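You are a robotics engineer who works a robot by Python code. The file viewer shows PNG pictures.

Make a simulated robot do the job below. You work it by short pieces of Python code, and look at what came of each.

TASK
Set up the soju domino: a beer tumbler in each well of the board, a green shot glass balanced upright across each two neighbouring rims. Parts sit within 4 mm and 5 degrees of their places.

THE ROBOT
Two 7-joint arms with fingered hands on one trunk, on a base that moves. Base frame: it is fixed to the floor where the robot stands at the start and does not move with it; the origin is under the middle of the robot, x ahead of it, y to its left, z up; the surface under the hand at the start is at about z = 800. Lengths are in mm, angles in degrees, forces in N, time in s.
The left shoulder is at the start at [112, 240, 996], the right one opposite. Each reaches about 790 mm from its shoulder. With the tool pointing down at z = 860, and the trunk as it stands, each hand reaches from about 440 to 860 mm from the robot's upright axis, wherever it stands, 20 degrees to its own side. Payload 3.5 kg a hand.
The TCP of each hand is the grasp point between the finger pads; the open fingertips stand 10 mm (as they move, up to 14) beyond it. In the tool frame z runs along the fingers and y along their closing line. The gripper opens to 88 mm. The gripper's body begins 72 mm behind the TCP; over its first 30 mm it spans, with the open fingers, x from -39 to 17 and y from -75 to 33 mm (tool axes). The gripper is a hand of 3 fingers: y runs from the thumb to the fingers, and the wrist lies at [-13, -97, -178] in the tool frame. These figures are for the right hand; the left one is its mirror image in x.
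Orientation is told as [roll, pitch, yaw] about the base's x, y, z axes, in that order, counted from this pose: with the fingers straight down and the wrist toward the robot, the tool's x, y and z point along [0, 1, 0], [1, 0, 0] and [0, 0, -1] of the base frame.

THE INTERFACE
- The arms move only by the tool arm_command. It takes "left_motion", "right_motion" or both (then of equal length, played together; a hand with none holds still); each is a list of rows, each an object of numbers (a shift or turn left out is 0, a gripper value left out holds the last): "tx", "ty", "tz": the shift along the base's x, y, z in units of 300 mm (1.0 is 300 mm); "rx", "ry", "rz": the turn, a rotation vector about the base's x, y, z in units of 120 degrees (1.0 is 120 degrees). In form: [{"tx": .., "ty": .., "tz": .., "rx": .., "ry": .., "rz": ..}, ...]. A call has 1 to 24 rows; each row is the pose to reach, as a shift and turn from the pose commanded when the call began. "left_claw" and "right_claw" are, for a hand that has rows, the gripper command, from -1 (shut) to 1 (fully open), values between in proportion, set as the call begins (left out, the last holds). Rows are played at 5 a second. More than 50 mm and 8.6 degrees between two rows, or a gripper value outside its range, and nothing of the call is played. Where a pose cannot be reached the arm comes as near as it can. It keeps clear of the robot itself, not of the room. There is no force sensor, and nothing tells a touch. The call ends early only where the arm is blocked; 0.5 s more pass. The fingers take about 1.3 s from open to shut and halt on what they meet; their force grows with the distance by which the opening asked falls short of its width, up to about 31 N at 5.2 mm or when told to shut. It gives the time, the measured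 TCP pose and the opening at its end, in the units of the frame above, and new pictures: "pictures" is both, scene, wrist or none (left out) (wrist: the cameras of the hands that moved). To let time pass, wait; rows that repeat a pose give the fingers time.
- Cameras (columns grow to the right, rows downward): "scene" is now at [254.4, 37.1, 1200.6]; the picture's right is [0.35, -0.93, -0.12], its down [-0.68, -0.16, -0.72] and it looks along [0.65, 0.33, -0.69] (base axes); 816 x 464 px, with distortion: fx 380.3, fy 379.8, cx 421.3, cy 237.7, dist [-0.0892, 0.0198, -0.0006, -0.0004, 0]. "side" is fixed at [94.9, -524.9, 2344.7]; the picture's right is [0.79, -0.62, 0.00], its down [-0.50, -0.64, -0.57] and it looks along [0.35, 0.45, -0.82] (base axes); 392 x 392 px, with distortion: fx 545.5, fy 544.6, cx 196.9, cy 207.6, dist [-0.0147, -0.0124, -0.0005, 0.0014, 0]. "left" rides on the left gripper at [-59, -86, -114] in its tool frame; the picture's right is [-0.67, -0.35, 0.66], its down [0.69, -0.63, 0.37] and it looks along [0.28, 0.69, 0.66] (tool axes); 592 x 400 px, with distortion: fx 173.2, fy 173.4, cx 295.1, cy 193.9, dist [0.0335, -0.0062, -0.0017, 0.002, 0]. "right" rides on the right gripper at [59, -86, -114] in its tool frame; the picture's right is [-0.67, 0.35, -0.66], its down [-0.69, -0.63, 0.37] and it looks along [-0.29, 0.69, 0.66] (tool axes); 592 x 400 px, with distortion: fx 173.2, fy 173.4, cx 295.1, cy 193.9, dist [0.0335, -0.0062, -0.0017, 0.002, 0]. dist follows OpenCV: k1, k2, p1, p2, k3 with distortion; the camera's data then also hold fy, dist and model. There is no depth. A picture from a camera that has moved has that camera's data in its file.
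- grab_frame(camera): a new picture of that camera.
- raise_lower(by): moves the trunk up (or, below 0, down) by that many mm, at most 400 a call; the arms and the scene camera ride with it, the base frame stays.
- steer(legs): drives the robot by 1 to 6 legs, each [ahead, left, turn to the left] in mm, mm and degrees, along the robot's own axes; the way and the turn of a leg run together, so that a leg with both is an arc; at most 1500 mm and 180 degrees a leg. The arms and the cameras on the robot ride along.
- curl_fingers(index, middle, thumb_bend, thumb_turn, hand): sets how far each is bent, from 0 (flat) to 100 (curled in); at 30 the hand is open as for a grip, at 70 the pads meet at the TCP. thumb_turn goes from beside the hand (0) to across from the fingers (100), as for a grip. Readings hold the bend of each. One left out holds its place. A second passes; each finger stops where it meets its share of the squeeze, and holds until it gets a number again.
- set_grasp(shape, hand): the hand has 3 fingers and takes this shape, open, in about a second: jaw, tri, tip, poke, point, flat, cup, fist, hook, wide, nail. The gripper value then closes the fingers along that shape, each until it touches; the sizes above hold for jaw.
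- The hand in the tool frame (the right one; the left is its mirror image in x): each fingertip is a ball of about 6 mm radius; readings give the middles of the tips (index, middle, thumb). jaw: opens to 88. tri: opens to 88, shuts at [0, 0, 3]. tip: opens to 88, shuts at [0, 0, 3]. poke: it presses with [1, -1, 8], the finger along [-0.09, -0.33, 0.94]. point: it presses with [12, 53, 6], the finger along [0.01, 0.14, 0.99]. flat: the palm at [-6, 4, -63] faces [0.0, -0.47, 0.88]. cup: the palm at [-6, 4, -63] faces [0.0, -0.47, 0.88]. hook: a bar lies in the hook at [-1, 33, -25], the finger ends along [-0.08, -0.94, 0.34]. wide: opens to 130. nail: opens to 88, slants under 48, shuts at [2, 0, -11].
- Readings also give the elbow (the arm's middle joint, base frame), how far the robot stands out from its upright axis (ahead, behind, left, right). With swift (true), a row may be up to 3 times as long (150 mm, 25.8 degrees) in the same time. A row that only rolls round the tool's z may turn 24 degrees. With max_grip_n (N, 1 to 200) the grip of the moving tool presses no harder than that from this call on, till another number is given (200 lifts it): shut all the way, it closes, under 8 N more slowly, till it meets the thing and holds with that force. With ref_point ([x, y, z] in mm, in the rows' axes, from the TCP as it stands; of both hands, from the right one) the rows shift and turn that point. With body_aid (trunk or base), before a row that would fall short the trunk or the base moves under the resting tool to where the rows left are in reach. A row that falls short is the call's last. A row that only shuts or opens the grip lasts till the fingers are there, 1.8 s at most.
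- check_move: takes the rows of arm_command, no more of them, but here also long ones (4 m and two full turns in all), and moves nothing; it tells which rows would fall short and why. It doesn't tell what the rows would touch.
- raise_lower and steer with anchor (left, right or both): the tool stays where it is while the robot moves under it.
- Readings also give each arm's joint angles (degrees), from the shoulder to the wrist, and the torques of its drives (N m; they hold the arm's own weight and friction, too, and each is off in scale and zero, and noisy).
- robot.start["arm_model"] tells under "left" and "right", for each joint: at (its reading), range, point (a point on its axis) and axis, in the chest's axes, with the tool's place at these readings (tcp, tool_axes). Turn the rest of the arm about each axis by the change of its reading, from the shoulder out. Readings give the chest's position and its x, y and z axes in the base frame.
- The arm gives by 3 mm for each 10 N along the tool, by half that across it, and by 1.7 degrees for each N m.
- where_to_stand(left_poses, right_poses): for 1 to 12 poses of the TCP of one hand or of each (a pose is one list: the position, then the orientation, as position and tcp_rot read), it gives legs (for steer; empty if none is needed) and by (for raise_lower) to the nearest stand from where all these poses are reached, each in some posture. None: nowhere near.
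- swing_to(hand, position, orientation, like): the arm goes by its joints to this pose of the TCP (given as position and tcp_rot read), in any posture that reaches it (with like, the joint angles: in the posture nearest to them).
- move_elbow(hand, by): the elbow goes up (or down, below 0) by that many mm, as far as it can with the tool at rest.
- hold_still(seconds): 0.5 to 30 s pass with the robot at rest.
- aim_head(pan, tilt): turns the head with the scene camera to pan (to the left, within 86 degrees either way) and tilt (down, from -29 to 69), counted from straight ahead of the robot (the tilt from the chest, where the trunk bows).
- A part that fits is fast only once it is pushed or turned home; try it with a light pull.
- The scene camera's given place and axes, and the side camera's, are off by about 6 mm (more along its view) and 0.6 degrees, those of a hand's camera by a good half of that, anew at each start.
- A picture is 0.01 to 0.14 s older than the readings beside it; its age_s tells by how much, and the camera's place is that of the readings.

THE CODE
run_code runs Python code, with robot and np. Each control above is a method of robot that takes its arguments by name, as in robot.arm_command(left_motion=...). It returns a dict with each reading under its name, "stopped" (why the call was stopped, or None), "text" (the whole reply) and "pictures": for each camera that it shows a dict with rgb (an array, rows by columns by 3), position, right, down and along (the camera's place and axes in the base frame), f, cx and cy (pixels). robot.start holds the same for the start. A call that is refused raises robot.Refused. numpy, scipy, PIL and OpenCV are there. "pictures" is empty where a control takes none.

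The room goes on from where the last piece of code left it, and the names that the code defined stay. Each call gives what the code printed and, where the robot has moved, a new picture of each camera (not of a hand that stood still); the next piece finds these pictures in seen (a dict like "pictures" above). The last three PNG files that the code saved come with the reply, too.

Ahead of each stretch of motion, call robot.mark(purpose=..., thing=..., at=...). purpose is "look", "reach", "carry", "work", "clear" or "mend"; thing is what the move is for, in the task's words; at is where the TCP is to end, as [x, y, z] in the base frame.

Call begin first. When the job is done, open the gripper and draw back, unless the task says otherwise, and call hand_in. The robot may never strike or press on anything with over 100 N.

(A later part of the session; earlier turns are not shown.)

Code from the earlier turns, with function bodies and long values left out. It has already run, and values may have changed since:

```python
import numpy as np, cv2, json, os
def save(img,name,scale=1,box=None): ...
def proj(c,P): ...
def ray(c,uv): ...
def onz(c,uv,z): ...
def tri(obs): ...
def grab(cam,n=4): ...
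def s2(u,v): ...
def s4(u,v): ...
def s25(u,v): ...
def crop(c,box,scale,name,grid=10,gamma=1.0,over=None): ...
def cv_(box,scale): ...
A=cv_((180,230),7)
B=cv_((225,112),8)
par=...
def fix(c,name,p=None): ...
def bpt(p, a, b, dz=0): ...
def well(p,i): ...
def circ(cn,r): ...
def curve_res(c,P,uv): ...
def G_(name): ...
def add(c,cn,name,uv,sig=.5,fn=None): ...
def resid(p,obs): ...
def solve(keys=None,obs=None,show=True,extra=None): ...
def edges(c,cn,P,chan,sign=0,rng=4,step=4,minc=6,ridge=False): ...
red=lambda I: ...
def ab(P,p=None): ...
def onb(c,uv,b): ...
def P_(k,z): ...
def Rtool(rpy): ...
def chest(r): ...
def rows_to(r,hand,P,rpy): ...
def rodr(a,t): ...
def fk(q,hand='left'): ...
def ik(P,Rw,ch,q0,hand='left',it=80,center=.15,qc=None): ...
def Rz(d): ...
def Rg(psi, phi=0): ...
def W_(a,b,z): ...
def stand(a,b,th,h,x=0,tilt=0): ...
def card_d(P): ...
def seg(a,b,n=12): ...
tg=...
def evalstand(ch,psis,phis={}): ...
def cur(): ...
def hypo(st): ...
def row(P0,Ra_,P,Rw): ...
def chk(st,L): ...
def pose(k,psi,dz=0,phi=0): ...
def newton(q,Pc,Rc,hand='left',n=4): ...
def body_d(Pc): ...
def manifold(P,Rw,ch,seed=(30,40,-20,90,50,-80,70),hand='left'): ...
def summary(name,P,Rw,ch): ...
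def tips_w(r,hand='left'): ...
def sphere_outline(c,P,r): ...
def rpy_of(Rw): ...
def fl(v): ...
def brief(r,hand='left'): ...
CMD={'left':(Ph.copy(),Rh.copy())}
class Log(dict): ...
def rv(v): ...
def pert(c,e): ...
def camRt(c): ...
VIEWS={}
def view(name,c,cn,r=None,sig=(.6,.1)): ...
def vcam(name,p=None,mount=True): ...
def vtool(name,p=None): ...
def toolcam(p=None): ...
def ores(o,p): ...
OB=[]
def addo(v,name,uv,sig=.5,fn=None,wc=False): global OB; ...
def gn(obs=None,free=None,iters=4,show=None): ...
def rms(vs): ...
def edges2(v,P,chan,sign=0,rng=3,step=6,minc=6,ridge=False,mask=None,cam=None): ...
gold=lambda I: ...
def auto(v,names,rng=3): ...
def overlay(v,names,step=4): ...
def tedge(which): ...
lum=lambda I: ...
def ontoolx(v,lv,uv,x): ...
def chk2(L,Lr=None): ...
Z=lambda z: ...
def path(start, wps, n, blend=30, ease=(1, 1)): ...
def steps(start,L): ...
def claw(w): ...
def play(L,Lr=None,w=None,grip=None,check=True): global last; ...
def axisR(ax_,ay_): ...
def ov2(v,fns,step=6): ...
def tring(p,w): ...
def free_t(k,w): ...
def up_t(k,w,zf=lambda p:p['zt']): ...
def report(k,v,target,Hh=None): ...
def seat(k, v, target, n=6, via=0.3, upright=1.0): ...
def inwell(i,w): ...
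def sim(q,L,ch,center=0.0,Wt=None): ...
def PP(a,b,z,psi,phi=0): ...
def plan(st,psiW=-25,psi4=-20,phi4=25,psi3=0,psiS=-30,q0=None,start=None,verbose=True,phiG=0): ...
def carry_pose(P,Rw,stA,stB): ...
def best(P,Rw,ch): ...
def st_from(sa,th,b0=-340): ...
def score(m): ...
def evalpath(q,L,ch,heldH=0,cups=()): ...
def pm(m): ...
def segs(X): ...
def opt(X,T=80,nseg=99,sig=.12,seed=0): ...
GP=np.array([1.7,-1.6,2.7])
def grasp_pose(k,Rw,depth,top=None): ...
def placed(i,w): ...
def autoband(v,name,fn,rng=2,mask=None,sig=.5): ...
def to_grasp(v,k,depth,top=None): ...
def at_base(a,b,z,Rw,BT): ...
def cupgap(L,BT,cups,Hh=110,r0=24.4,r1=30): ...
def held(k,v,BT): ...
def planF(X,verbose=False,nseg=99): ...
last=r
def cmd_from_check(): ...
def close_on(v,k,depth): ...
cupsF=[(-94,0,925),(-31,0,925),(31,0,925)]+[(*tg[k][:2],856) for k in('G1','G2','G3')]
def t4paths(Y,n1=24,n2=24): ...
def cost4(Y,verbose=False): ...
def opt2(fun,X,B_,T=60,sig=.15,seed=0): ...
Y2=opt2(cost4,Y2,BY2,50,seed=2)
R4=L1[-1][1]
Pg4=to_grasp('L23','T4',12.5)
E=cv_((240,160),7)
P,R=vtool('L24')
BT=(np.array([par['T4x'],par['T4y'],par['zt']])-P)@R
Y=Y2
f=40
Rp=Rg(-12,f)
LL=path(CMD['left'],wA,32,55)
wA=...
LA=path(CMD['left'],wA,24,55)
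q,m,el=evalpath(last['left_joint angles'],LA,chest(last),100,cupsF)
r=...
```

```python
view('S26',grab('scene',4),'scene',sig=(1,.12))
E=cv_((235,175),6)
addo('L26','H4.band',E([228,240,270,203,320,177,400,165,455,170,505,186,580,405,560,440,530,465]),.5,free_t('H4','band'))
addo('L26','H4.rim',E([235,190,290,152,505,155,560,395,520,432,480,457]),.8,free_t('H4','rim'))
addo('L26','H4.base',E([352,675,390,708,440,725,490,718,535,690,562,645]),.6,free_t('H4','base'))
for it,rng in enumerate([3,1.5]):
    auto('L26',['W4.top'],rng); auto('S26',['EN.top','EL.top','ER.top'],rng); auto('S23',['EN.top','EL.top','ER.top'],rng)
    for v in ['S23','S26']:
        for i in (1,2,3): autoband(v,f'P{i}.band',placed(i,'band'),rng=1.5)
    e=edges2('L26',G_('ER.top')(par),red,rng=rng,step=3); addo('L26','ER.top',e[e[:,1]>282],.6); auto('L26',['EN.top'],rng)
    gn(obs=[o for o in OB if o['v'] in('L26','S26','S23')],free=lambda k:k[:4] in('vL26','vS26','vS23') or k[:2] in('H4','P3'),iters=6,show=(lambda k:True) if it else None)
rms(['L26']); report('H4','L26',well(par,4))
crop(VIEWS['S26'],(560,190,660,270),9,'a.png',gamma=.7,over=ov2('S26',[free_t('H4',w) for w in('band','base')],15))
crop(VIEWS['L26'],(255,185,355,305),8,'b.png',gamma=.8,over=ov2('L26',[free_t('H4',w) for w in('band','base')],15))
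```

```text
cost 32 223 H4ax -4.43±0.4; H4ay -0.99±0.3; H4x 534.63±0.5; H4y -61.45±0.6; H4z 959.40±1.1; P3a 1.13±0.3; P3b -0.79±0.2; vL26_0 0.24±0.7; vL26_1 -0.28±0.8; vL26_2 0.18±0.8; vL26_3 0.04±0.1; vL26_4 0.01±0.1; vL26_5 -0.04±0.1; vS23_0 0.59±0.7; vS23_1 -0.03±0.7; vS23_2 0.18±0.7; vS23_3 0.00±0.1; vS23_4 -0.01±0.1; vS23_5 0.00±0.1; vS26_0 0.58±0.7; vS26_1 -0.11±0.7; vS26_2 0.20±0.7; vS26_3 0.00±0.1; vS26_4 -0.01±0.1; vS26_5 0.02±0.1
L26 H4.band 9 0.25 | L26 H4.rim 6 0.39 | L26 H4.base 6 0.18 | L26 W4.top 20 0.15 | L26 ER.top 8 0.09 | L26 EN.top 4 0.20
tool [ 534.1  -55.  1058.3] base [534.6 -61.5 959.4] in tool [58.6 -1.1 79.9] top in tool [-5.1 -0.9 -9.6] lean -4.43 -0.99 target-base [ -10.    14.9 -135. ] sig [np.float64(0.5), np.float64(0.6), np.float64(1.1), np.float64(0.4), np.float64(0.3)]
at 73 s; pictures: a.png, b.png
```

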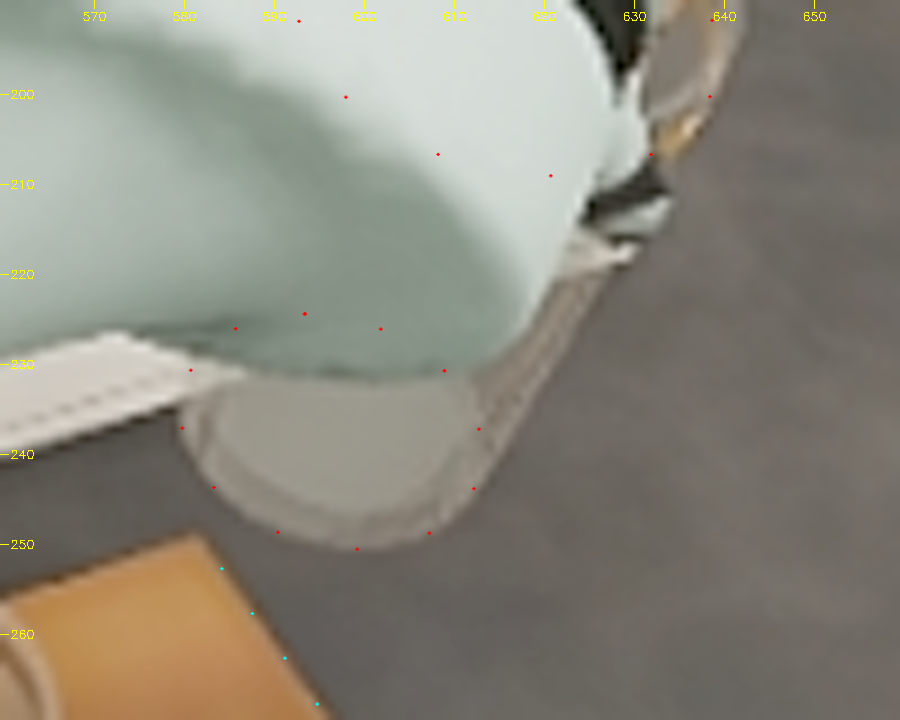

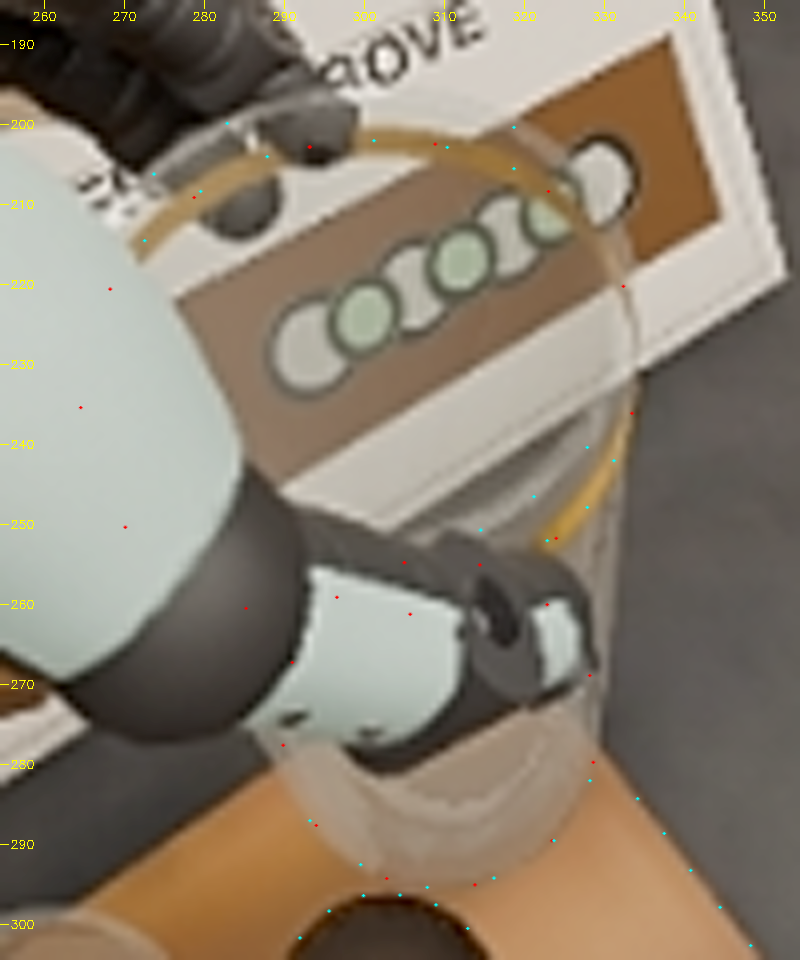

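```python
L=seat('H4','L26',W_(101,0,837),n=10,via=.35)
q,m,el=evalpath(last['left_joint angles'],L,chest(last),100,cupsF); print(q.round(),el,pm(m))
P,R=vtool('L26'); BT=(np.array([par['H4'+a] for a in 'xyz'])-P)@R; AT=axisR(par['H4ax'],par['H4ay'])[:,2]@R
print(ab(np.array([P+R@BT for P,R in L])))
r=play(L)
view('L27',grab('left',5),'left',r,sig=(1,.15)); view('S27',grab('scene',4),'scene',sig=(1,.12)); held('H5','L27',BT)
crop(VIEWS['L27'],(225,185,375,335),8,'a.png',gamma=.8,over=ov2('L27',[free_t('H5',w) for w in('band','base')],15))
crop(VIEWS['S27'],(510,225,630,325),8,'b.png',gamma=.8,over=ov2('S27',[free_t('H5',w) for w in('band','base')],20))
```

```text
[  46.   14.  -54.   98.   31. -100.  142.] [-290.   32. 1015.] mg=30 j=7 j4=83 j2=91 err=0 elz=1015 card=164 body=59 hand=79 wall=518 cup=58
[[112.2   3.9 956.4]
 [109.6   3.2 946.4]
 [105.6   2.  930.9]
 [101.7   0.8 914.3]
 [101.7   0.8 897.6]
 [101.7   0.8 880.9]
 [101.7   0.8 864.2]
 [101.7   0.8 848.6]
 [101.7   0.8 838.9]
 [101.7   0.8 836.5]]
t 75.0 stopped None | [530.3, -53.7, 935.9] [-35.6, 0.4, 11.5] w 50.7 q [46.5, 14.1, -53.9, 98.3, 31.2, -100.0, 143.1] elbow [-293.1   32.  1020.3] chest [64.1, 164.7, 1223.7] tips [[-4.9, 32.0, 2.6], [8.4, 31.9, 3.0], [-0.1, -33.1, 2.1]]
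  err [0.6 0.3 0.3] [-0.2   0.27  0.07] step
at 75 s; pictures: scene, left, side, a.png, b.png
```

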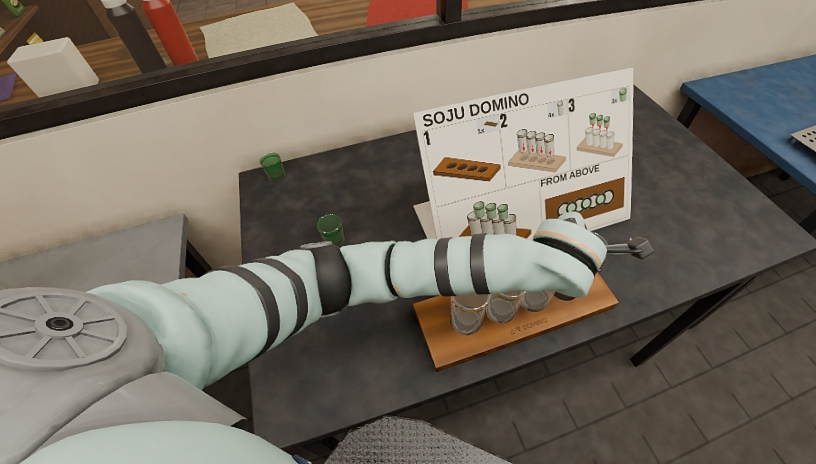

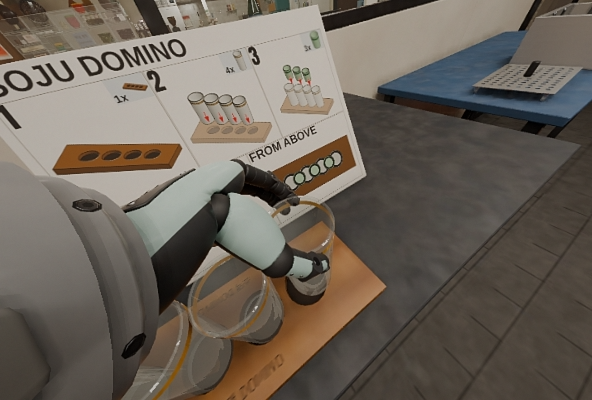

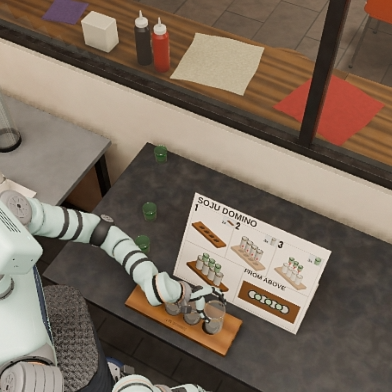

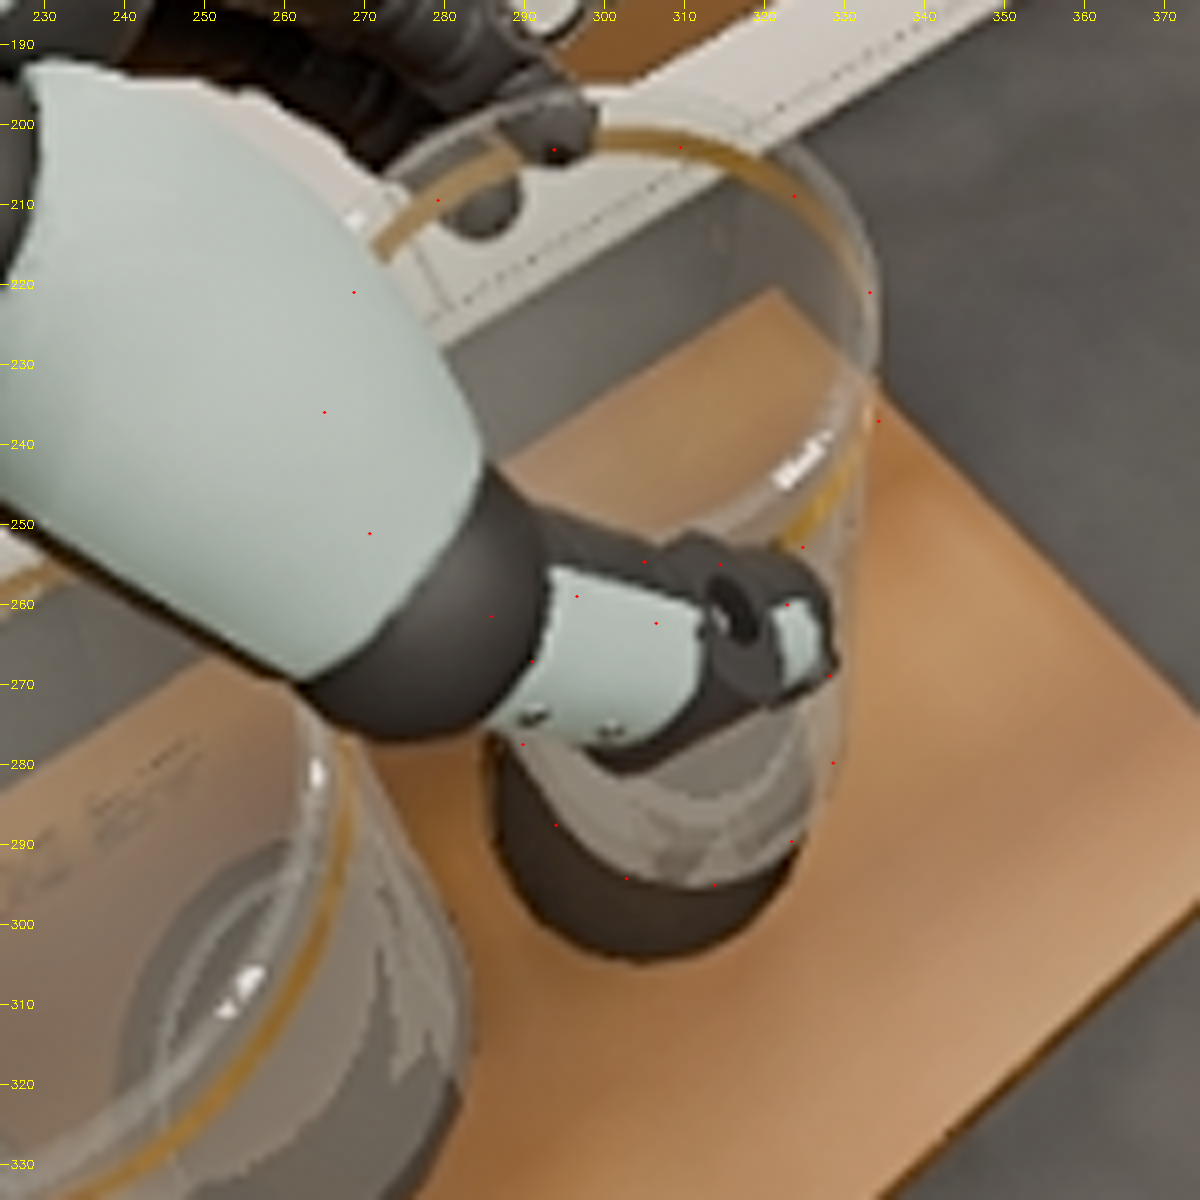

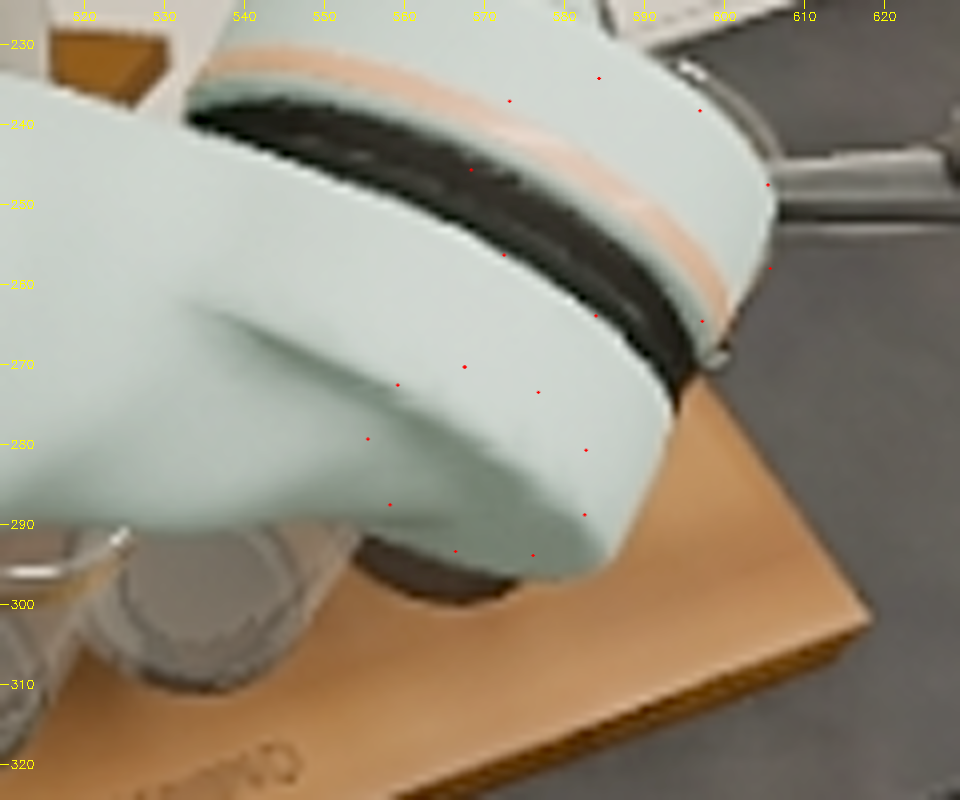

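```python
E=cv_((225,185),8)
addo('L27','H5.band',E([383,247,437,197,500,163,620,140,680,145,740,163,795,195,850,465,822,505,790,537]),.5,free_t('H5','band'))
addo('L27','H5.rim',E([400,172,450,135,520,108,800,152,850,215,845,400,800,467,720,525]),.7,free_t('H5','rim'))
addo('L27','H5.base',E([520,762,558,823,600,862,650,883,705,887,755,874,795,842]),.5,free_t('H5','base'))
addo('L27','W4.top',E([483,770,490,835,520,900,575,948,640,966,705,955,765,915,798,865]),.5)
addo('L27','P3.band',E([343,760,342,850,312,950,255,1050,180,1135,90,1192]),.5,placed(3,'band'))
for it,rng in enumerate([3,1.5]):
    auto('L27',['EN.top'],rng); e=edges2('L27',G_('ER.top')(par),red,rng=rng,step=3); addo('L27','ER.top',e[e[:,0]>337],.6)
    gn(obs=[o for o in OB if o['v']=='L27'],free=lambda k:k[:4]=='vL27' or k[:2]=='H5',iters=6,show=(lambda k:True) if it else None)
rms(['L27']); report('H5','L27',well(par,4))
tgt=bpt(par,94.5+.3,-.3,-9.7)
L=seat('H5','L27',tgt,n=8,via=.2); print([ (p-L[-1][0]).round(1).tolist() for p,_ in L])
```

```text
cost 8 52 H5ax -0.20±0.4; H5ay 0.89±0.3; H5x 527.87±0.4; H5y -54.02±0.4; H5z 835.80±0.8; vL27_0 0.08±0.4; vL27_1 -0.19±0.5; vL27_2 -0.30±0.5; vL27_3 0.08±0.1; vL27_4 -0.08±0.1; vL27_5 -0.04±0.1
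L27 H5.band 10 0.09 | L27 H5.rim 8 0.30 | L27 H5.base 7 0.46 | L27 W4.top 8 0.25 | L27 P3.band 6 0.20 | L27 EN.top 4 0.17 | L27 ER.top 9 0.06
tool [529.6 -54.5 936.1] base [527.9 -54.  835.8] in tool [59.  -1.  81.1] top in tool [-4.9  0.1 -8.3] lean -0.2 0.89 target-base [ -3.3   7.5 -11.4] sig [np.float64(0.4), np.float64(0.4), np.float64(0.8), np.float64(0.4), np.float64(0.3)]
[[4.5, -6.1, 20.7], [2.7, -3.7, 19.2], [0.6, -0.8, 16.9], [0.0, 0.0, 13.1], [0.0, 0.0, 8.6], [0.0, 0.0, 4.2], [0.0, 0.0, 0.9], [0.0, 0.0, 0.0]]
at 75 s; pictures: none, as the robot has not moved
```

```python
L=seat('H5','L27',tgt-Z(.5),n=8,via=.2)
r=play(L)
view('L28',grab('left',5),'left',r,sig=(1,.15))
crop(VIEWS['L28'],(205,180,375,335),7,'a.png',gamma=.8,over=ov2('L28',[G_('W4.top'),inwell(4,'rim'),inwell(4,'band'),placed(3,'band')],9))
```

```text
t 77.0 stopped None | [523.2, -47.4, 914.9] [-35.5, -0.4, 11.5] w 50.2 q [44.2, 14.9, -56.1, 98.2, 27.3, -97.3, 143.5] elbow [-300.2   34.7 1005.4] chest [62.4, 166.1, 1225.1] tips [[-4.9, 32.0, 2.6], [8.4, 31.9, 3.0], [-0.1, -33.1, 2.1]]
  err [-1.5 -0.2  0.8] [-0.14  0.4   0.06] step
at 77 s; pictures: scene, left, side, a.png
```

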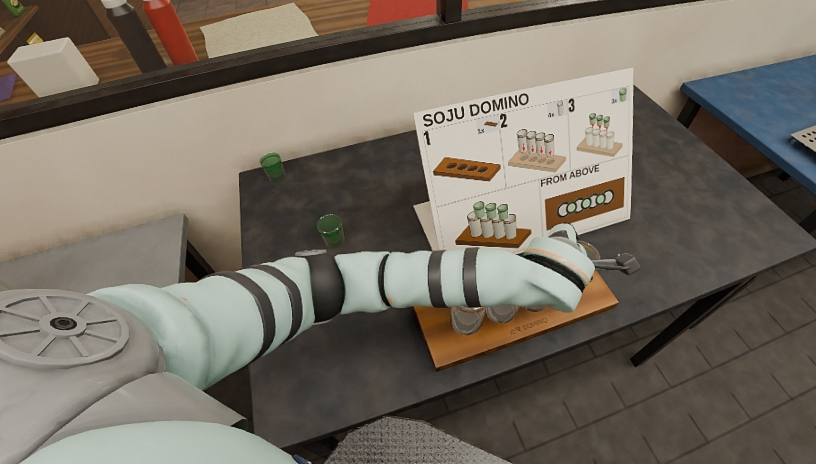

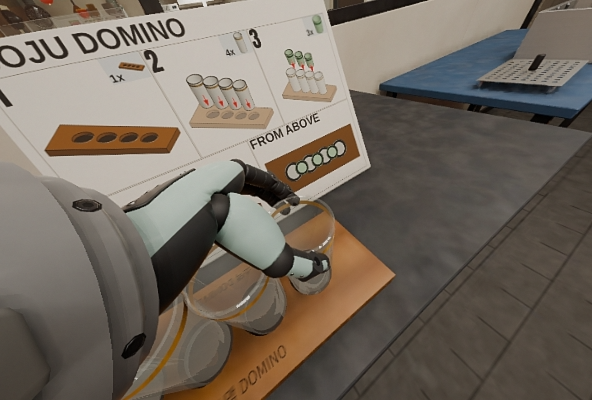

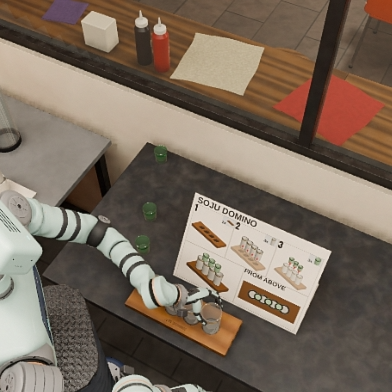

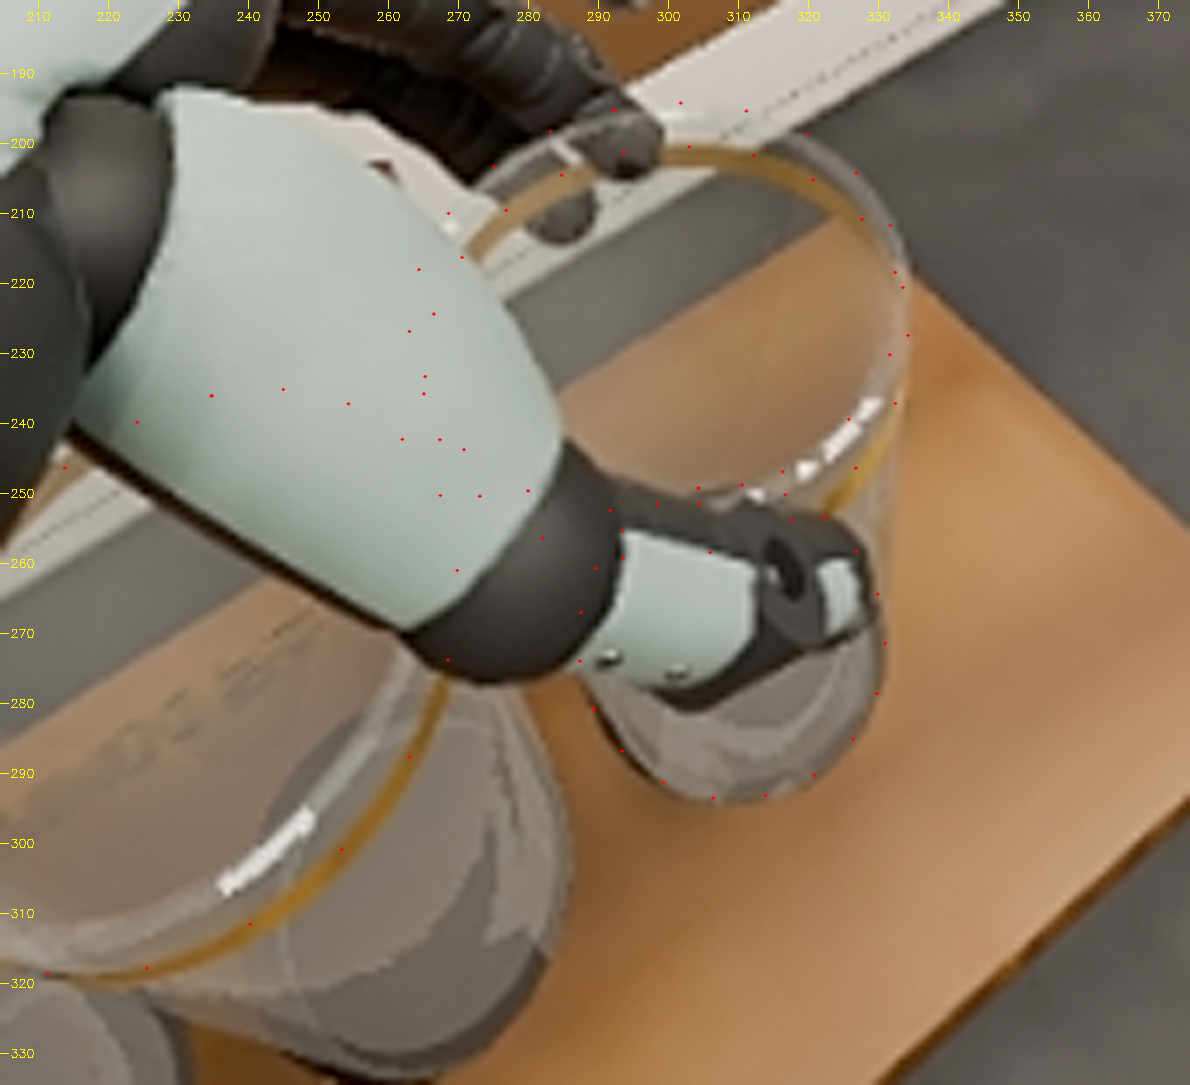

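```python
robot.mark(purpose='clear',thing='beer tumbler',at=fl(CMD['left'][0]))
r=play([CMD['left']],w=77,check=False)
view('L29',grab('left',4),'left',r,sig=(1,.15))
chF=chest(last); qn=np.array(last['left_joint angles'])
Z0=dict(f3=18,p3=35,s3=-25,f2=12,p2=5,s2=-25,f1=10,p1=-35,s1=-26,ua=-70,ub=75,uz=1000,pu=-22,va=-195,vb=190,vz=965,pv=-15,da=-195,db=190,dz=960,pd=-18,ea=-85,eb=85,ez=1000,ka=-120,kb=110,kz=975,pk=-30)
BZ=dict(f3=(5,22),p3=(0,50),s3=(-27,0),f2=(0,18),p2=(-30,30),s2=(-27,0),f1=(0,18),p1=(-50,10),s1=(-28,0),ua=(-110,-20),ub=(50,110),uz=(985,1040),pu=(-40,0),va=(-230,-150),vb=(140,230),vz=(930,1010),pv=(-40,10),da=(-230,-150),db=(140,230),dz=(930,1010),pd=(-40,10),ea=(-110,-50),eb=(75,110),ez=(990,1020),ka=(-150,-90),kb=(90,130),kz=(960,1010),pk=(-50,-10))
def shotsegs(X):
    S_=[]; cur_=CMD['left']
    for g,sa_,fk_,pk_,sk_ in [('G3',63,'f3','p3','s3'),('G2',0,'f2','p2','s2'),('G1',-63,'f1','p1','s1')]:
        a,b,z=tg[g]; f=X[fk_]; p=X[pk_]; s=X[sk_]
        up=(cur_[0]+Z(70 if g=='G3' else 45),cur_[1])
        if g=='G1':
            S_.append(('to'+g,[up,PP(X['ka'],X['kb'],X['kz']+15,X['pk'],f),PP(a,b,905,p,f),PP(a,b,z,p,f)],0))
            S_.append((g+'>',[PP(a,b,920,p,f),PP(X['ka'],X['kb'],X['kz'],X['pk'],f),PP(sa_,15,1005,s,f),PP(sa_,0,971,s,f)],46))
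        else:
            S_.append(('to'+g,[up,PP(X['ua'],X['ub'],X['uz']+(10 if g=='G2' else 0),X['pu'],f),PP(X['va'],X['vb'],X['vz'],X['pv'],f),PP(a,b,905,p,f),PP(a,b,z,p,f)],0))
            S_.append((g+'>',[PP(a,b,925,p,f),PP(X['da'],X['db'],X['dz'],X['pd'],f),PP(X['ea'],X['eb'],X['ez'],s,f),PP(sa_,5,1005,s,f),PP(sa_,0,971,s,f)],46))
        cur_=S_[-1][1][-1]
    return S_
cupsS=[(a,0,925) for a in(-94,-31,31,94)]
def costS(X,verbose=False):
    q=qn; cur_=CMD['left']; sc_=[]
    for name,wps,H_ in shotsegs(X):
        L=path(cur_,wps,13,50,ease=(0,0)); q,m,el=evalpath(q,L,chF,H_,cupsS); cur_=wps[-1]; sc_.append(score(m))
        if verbose: print(name,q.round(),el,pm(m))
    sc_=np.array(sc_); return -5*np.log(np.exp(-sc_/5).sum())
costS(Z0,True); Z1=opt2(costS,Z0,BZ,100); costS(Z1,True)
crop(VIEWS['L29'],(205,180,375,335),5,'a.png',gamma=.8,over=ov2('L29',[G_('W4.top'),inwell(4,'rim'),inwell(4,'band'),placed(3,'band')],9))
```

```text
t 78.4 stopped None | [523.2, -47.3, 914.7] [-35.5, -0.3, 11.5] w 74.1 q [44.2, 14.9, -56.1, 98.2, 27.3, -97.3, 143.5] elbow [-300.2   34.7 1005.4] chest [62.5, 166.1, 1225.0] tips [[-5.1, 44.3, 2.3], [9.1, 43.9, 2.4], [0.5, -45.1, 2.0]]
  err [-1.5 -0.1  0.6] [-0.16  0.5   0.06] step 
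toG3 [ 36.  50. -15.  42.  38. -58.  95.] [-466.  119. 1079.] mg=30 j=7 j4=27 j2=45 err=0 elz=1018 card=173 body=62 hand=23 wall=34 cup=80
G3> [  51.   17.  -49.  105.   53. -119.  130.] [-286.   51. 1040.] mg=38 j=6 j4=33 j2=46 err=0 elz=1038 card=168 body=70 hand=32 wall=37 cup=99
toG2 [  6.  50. -15. 108.  40. -86. 107.] [-572.   34. 1026.] mg=24 j=6 j4=37 j2=51 err=0 elz=1026 card=173 body=70 hand=25 wall=263 cup=113
G2> [  45.   20.  -48.  117.   63. -137.  137.] [-318.   53. 1022.] mg=19 j=6 j4=36 j2=50 err=0 elz=1022 card=183 body=74 hand=22 wall=263 cup=109
toG1 [ -1.  51. -20. 123.  43. -72.  73.] [-596.   12. 1025.] mg=14 j=6 j4=30 j2=50 err=0 elz=1025 card=186 body=70 hand=33 wall=392 cup=114
G1> [  37.   24.  -44.  129.   69. -148.  140.] [-364.   48. 1000.] mg=9 j=6 j4=29 j2=50 err=0 elz=1000 card=198 body=78 hand=31 wall=392 cup=129
607 19.04185725252143 {'f3': 18, 'p3': 28, 's3': -27, 'f2': 13, 'p2': 12, 's2': -27, 'f1': 14, 'p1': -36, 's1': -26, 'ua': -94, 'ub': 79, 'uz': 988, 'pu': -22, 'va': -190, 'vb': 153, 'vz': 939, 'pv': -17, 'da': -195, 'db': 193, 'dz': 1010, 'pd': -18, 'ea': -93, 'eb': 91, 'ez': 1006, 'ka': -121, 'kb': 98, 'kz': 960, 'pk': -33}
toG3 [ 35.  53. -19.  42.  46. -52.  85.] [-477.  120. 1086.] mg=30 j=7 j4=27 j2=41 err=0 elz=1016 card=173 body=62 hand=31 wall=31 cup=80
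G3> [  54.   21.  -53.  105.   56. -115.  131.] [-287.   69. 1059.] mg=39 j=7 j4=31 j2=36 err=0 elz=1059 card=164 body=79 hand=39 wall=34 cup=113
toG2 [ 11.  59. -27. 109.  43. -89. 126.] [-573.   66. 1063.] mg=34 j=6 j4=29 j2=41 err=0 elz=1061 card=168 body=81 hand=35 wall=264 cup=132
G2> [  52.   27.  -55.  118.   66. -128.  140.] [-320.   87. 1059.] mg=29 j=7 j4=33 j2=37 err=0 elz=1059 card=174 body=90 hand=34 wall=264 cup=129
toG1 [  4.  64. -31. 122.  40. -58.  83.] [-606.   54. 1079.] mg=28 j=7 j4=29 j2=35 err=0 elz=1068 card=179 body=91 hand=34 wall=391 cup=146
G1> [  42.   33.  -51.  132.   67. -134.  144.] [-377.   88. 1037.] mg=27 j=6 j4=27 j2=35 err=0 elz=1037 card=199 body=99 hand=32 wall=391 cup=147
at 78 s; pictures: scene, left, side, a.png
```

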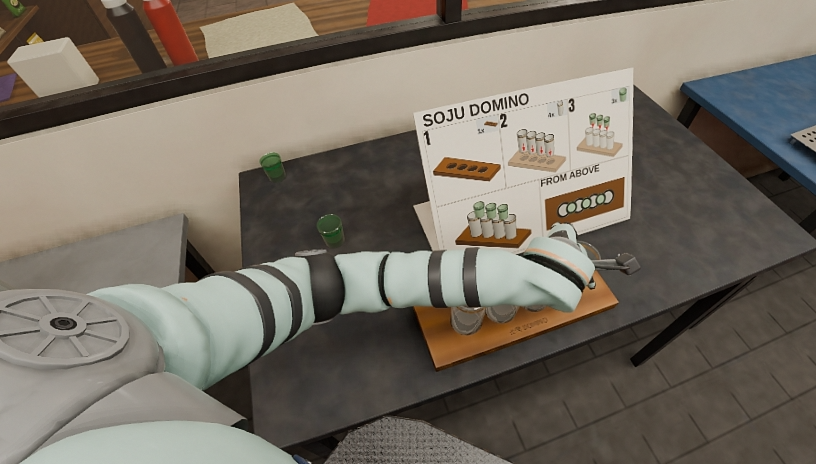

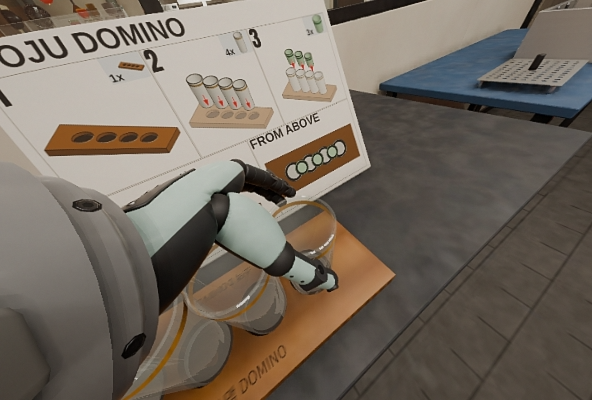

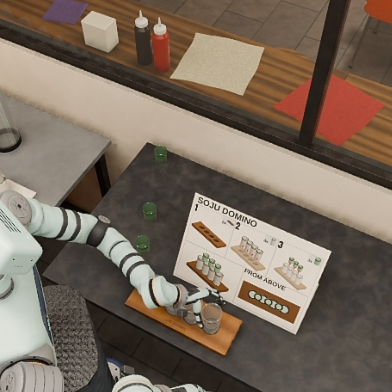

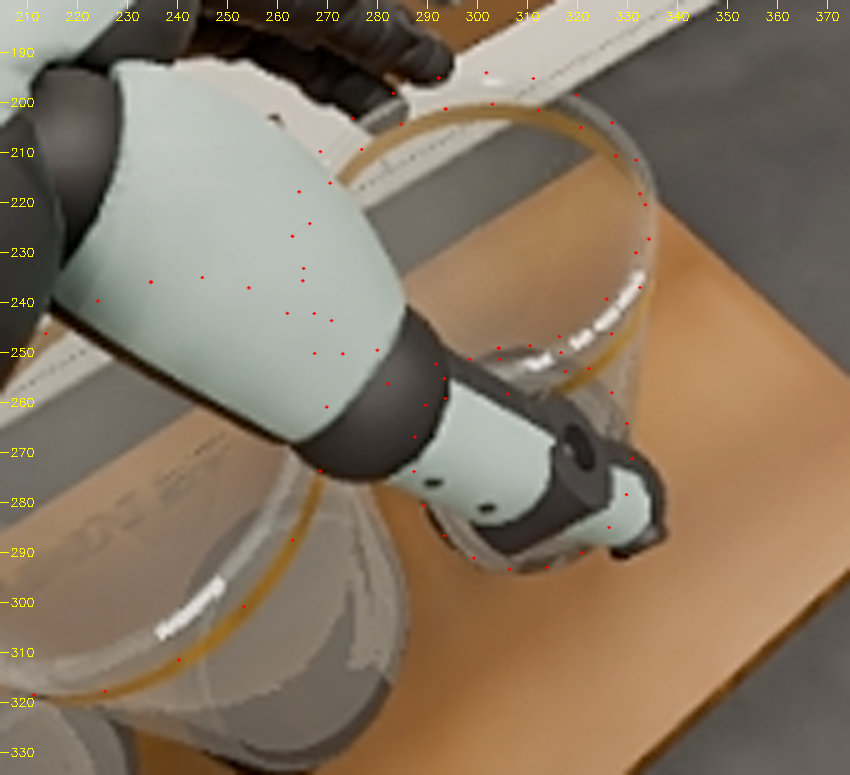

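```python
X=Z1; RG3=Rg(32,18); PG3=grasp_pose('G3',RG3,12)
wps=[(CMD['left'][0]+Z(75),CMD['left'][1]),PP(-90,78,995,-22,20),PP(-192,160,955,-15,18),(PG3+Z(75)+W_(25,-50,0)-W_(0,0,0),RG3),(PG3+Z(45),RG3)]
L=path(CMD['left'],wps,24,55); print(steps(CMD['left'],L)); q,m,el=evalpath(last['left_joint angles'],L,chest(last),0,cupsS); print(q.round(),el,pm(m))
print(ab(np.array([P for P,R in L]))[::2])
robot.mark(purpose='reach',thing='green shot glass',at=fl(PG3))
assert m['hand']>25 and m['mg']>15
r=play(L)
view('L30',grab('left',5),'left',r,sig=(1,.15)); view('S30',grab('scene',5),'scene',sig=(1,.12))
crop(VIEWS['L30'],(260,190,370,300),9,'a.png',gamma=.65,over=ov2('L30',[G_('G3.rim'),G_('G3.base')],12))
par.update(P4a=0.,P4b=0.)
crop(VIEWS['S30'],(440,225,620,345),7,'b.png',gamma=.8,over=ov2('S30',[placed(i,'band') for i in(1,2,3,4)],15))
```

```text
(np.float64(45.90126494372306), np.float64(6.497292359430483))
[ 34.  56. -15.  51.  46. -65.  94.] [-491.  122. 1096.] mg=29 j=7 j4=27 j2=43 err=0 elz=1011 card=168 body=61 hand=37 wall=32 cup=50
[[  95.2   -0.2  916.1]
 [  95.2   -0.2  942.2]
 [  78.4    6.9  986.1]
 [   2.1   39.1  992. ]
 [ -80.7   76.9  991.6]
 [-152.3  128.1  970.6]
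 [-209.7  194.2  951.4]
 [-253.1  274.4  942. ]
 [-296.2  355.   932.9]
 [-336.5  430.3  924.2]
 [-362.2  480.3  904.7]
 [-372.1  500.1  892.8]]
t 84.1 stopped None | [798.4, 580.9, 892.8] [-18.0, 0.0, 55.4] w 74.1 q [32.6, 56.0, -13.6, 54.0, 46.3, -66.7, 95.6] elbow [-497.9  122.3 1090.3] chest [63.4, 167.0, 1224.4] tips [[-5.1, 44.3, 2.3], [9.1, 43.9, 2.4], [0.5, -45.1, 2.0]]
  err [-0.4 -0.6  0.8] [ 0.   -0.   -0.03] step
at 84 s; pictures: scene, left, side, a.png, b.png
```

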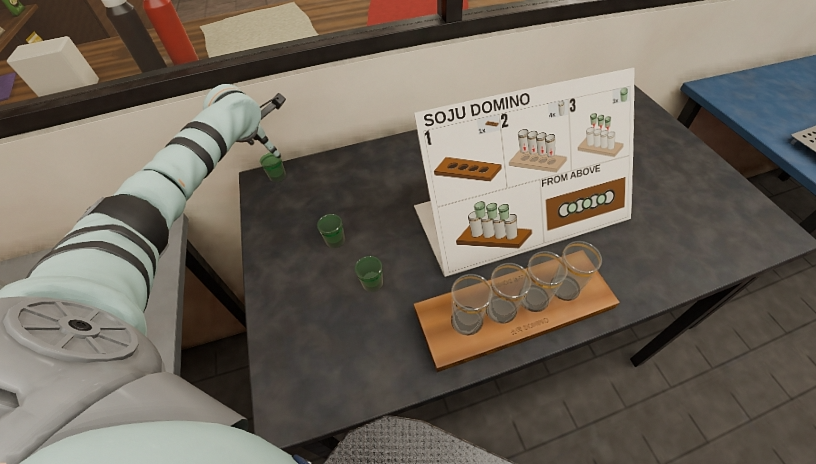

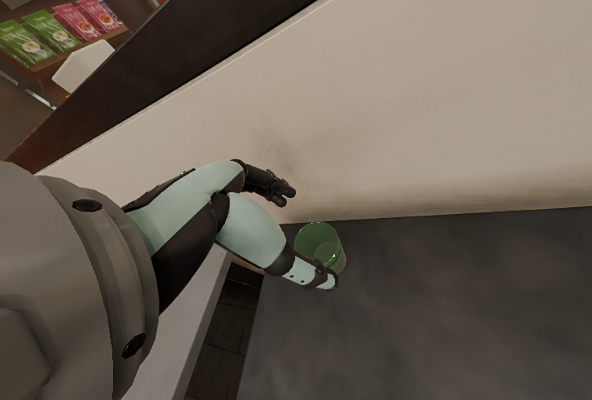

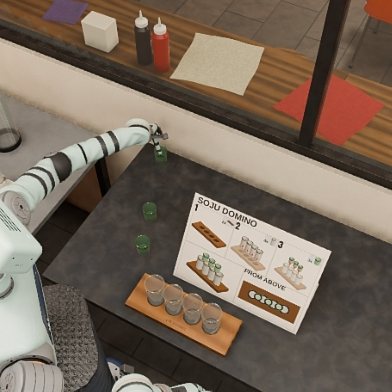

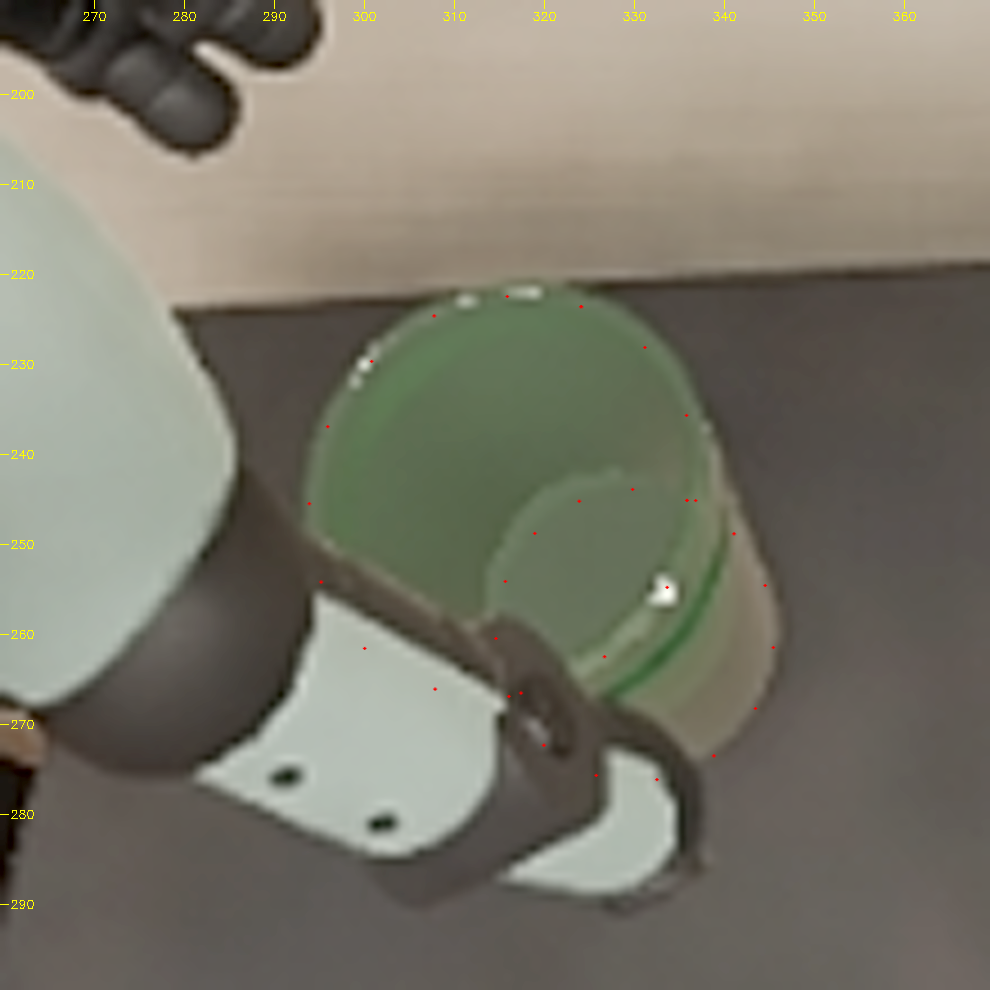

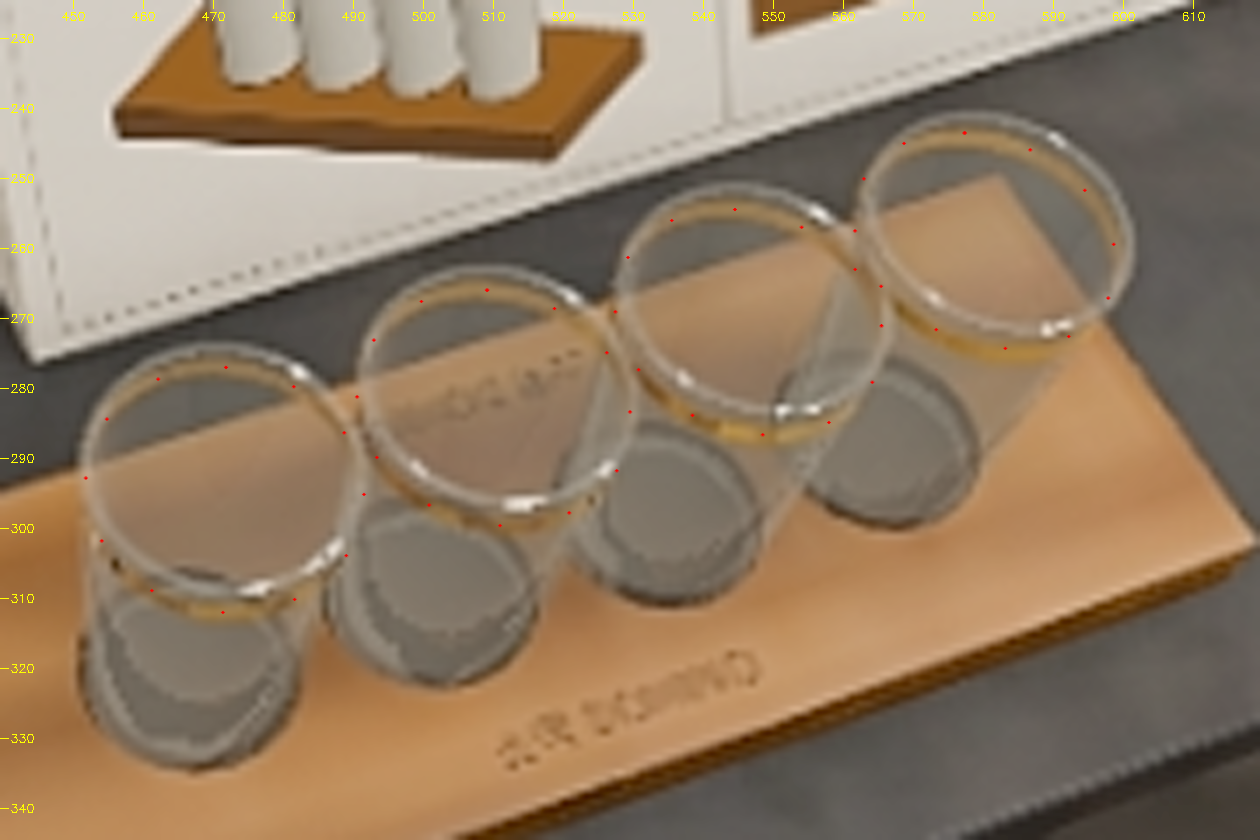

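```python
par.update(gh=46.,gr=23.2)
def gring(p,w): return {'rim':(p['h'],p['rt']),'band':(p['gh'],p['gr']),'base':(0,p['rbo'])}[w]
def up_g(k,w):
    def f(p):
        z,r_=gring(p,w); return circ((p[k+'x'],p[k+'y'],p['zt']+z),r_)
    return f
def free_g(k,w):
    def f(p):
        z,r_=gring(p,w); return circ((0,0,z),r_)@axisR(p[k+'ax'],p[k+'ay']).T+[p[k+'x'],p[k+'y'],p[k+'z']]
    return f
E=cv_((260,190),9)
addo('L30','G3.rim',E([313,500,330,425,364,364,466,300,528,292,590,305,650,347,690,415,697,500,664,592,605,652]),.5,up_g('G3','rim'))
addo('L30','G3.band',E([724,530,705,595,665,655,618,690]),.5,up_g('G3','band'))
addo('L30','G3.base',E([772,590,779,645,762,710,718,757]),.6,up_g('G3','base'))
addo('S0','G1.band',A([1035,290,1080,301,1130,296,1185,272,1225,232]),.5,up_g('G1','band'))
addo('S0','G2.band',B([675,833,730,837,790,820,840,792,865,762]),.5,up_g('G2','band'))
addo('L9','G3.band',cv_((230,150),7)([750,275,780,288,815,291,850,286,880,270,760,185,815,166,870,182]),.6,up_g('G3','band'))
for i in (1,2,3,4): autoband('S30',f'P{i}.band',placed(i,'band'),rng=1.5)
auto('S30',['EN.top','EL.top'],2); e=edges2('S30',G_('ER.top')(par),red,rng=2,step=3); addo('S30','ER.top',e[e[:,1]>275],.6)
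gn(iters=3,show=lambda k:k[0] in 'PG' or k[:4] in('vL30','vS30') or k in('dw','zt','bz','h','gh','gr','rt','rbo','H'))
rms(['L30','S30'])
Pg=to_grasp('L30','G3',12); print(Pg-CMD['left'][0])
r=play(path(CMD['left'],[(Pg+Z(25),RG3),(Pg,RG3)],6,10),w=68)
view('L31',grab('left',5),'left',r,sig=(1,.15))
crop(VIEWS['L31'],(255,175,365,290),9,'a.png',gamma=.65,over=ov2('L31',[up_g('G3',w) for w in('rim','band','base')],12))
```

```text
cost 538 3702 G1x 524.40±0.5; G1y 303.51±0.5; G2x 618.71±0.6; G2y 396.72±0.6; G3x 797.97±0.7; G3y 581.15±0.7; H 109.55±0.3; P1a 0.88±0.2; P1b 0.14±0.2; P2a 0.90±0.2; P2b -1.09±0.2; P3a 1.16±0.2; P3b -0.49±0.3; P4a 0.33±0.4; P4b -1.24±0.4; bz 824.42±0.5; dw 9.30±0.3; gh 45.65±0.7; gr 23.19±0.3; h 55.12±0.5; rbo 19.79±0.4; rt 22.82±0.1; vL30_0 -0.14±0.6; vL30_1 0.09±0.7; vL30_2 0.21±0.8; vL30_3 0.02±0.1; vL30_4 -0.03±0.1; vL30_5 0.01±0.1; vS30_0 0.37±0.7; vS30_1 -0.06±0.8; vS30_2 0.16±0.7; vS30_3 0.01±0.1; vS30_4 -0.00±0.1; vS30_5 0.01±0.1; zt 800.79±0.6
L30 G3.rim 11 0.12 | L30 G3.band 4 0.11 | L30 G3.base 4 0.22 | S30 P1.band 19 0.25 | S30 P2.band 19 0.26 | S30 P3.band 21 0.24 | S30 P4.band 22 0.29 | S30 EN.top 10 0.09 | S30 EL.top 10 0.10 | S30 ER.top 7 0.13
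[  1.71817066   0.46306328 -45.86616839]
t 85.6 stopped None | [799.8, 582.0, 844.5] [-18.0, 0.1, 55.4] w 69.0 q [34.8, 51.6, -16.1, 43.8, 41.4, -56.9, 92.0] elbow [-475.   118.9 1080.3] chest [63.5, 166.9, 1224.4] tips [[-5.2, 40.3, 4.0], [8.7, 39.1, 3.4], [-0.6, -41.1, 3.2]]
  err [-0.8 -0.  -1.6] [-0.08  0.06 -0.03] step
at 86 s; pictures: scene, left, side, a.png
```

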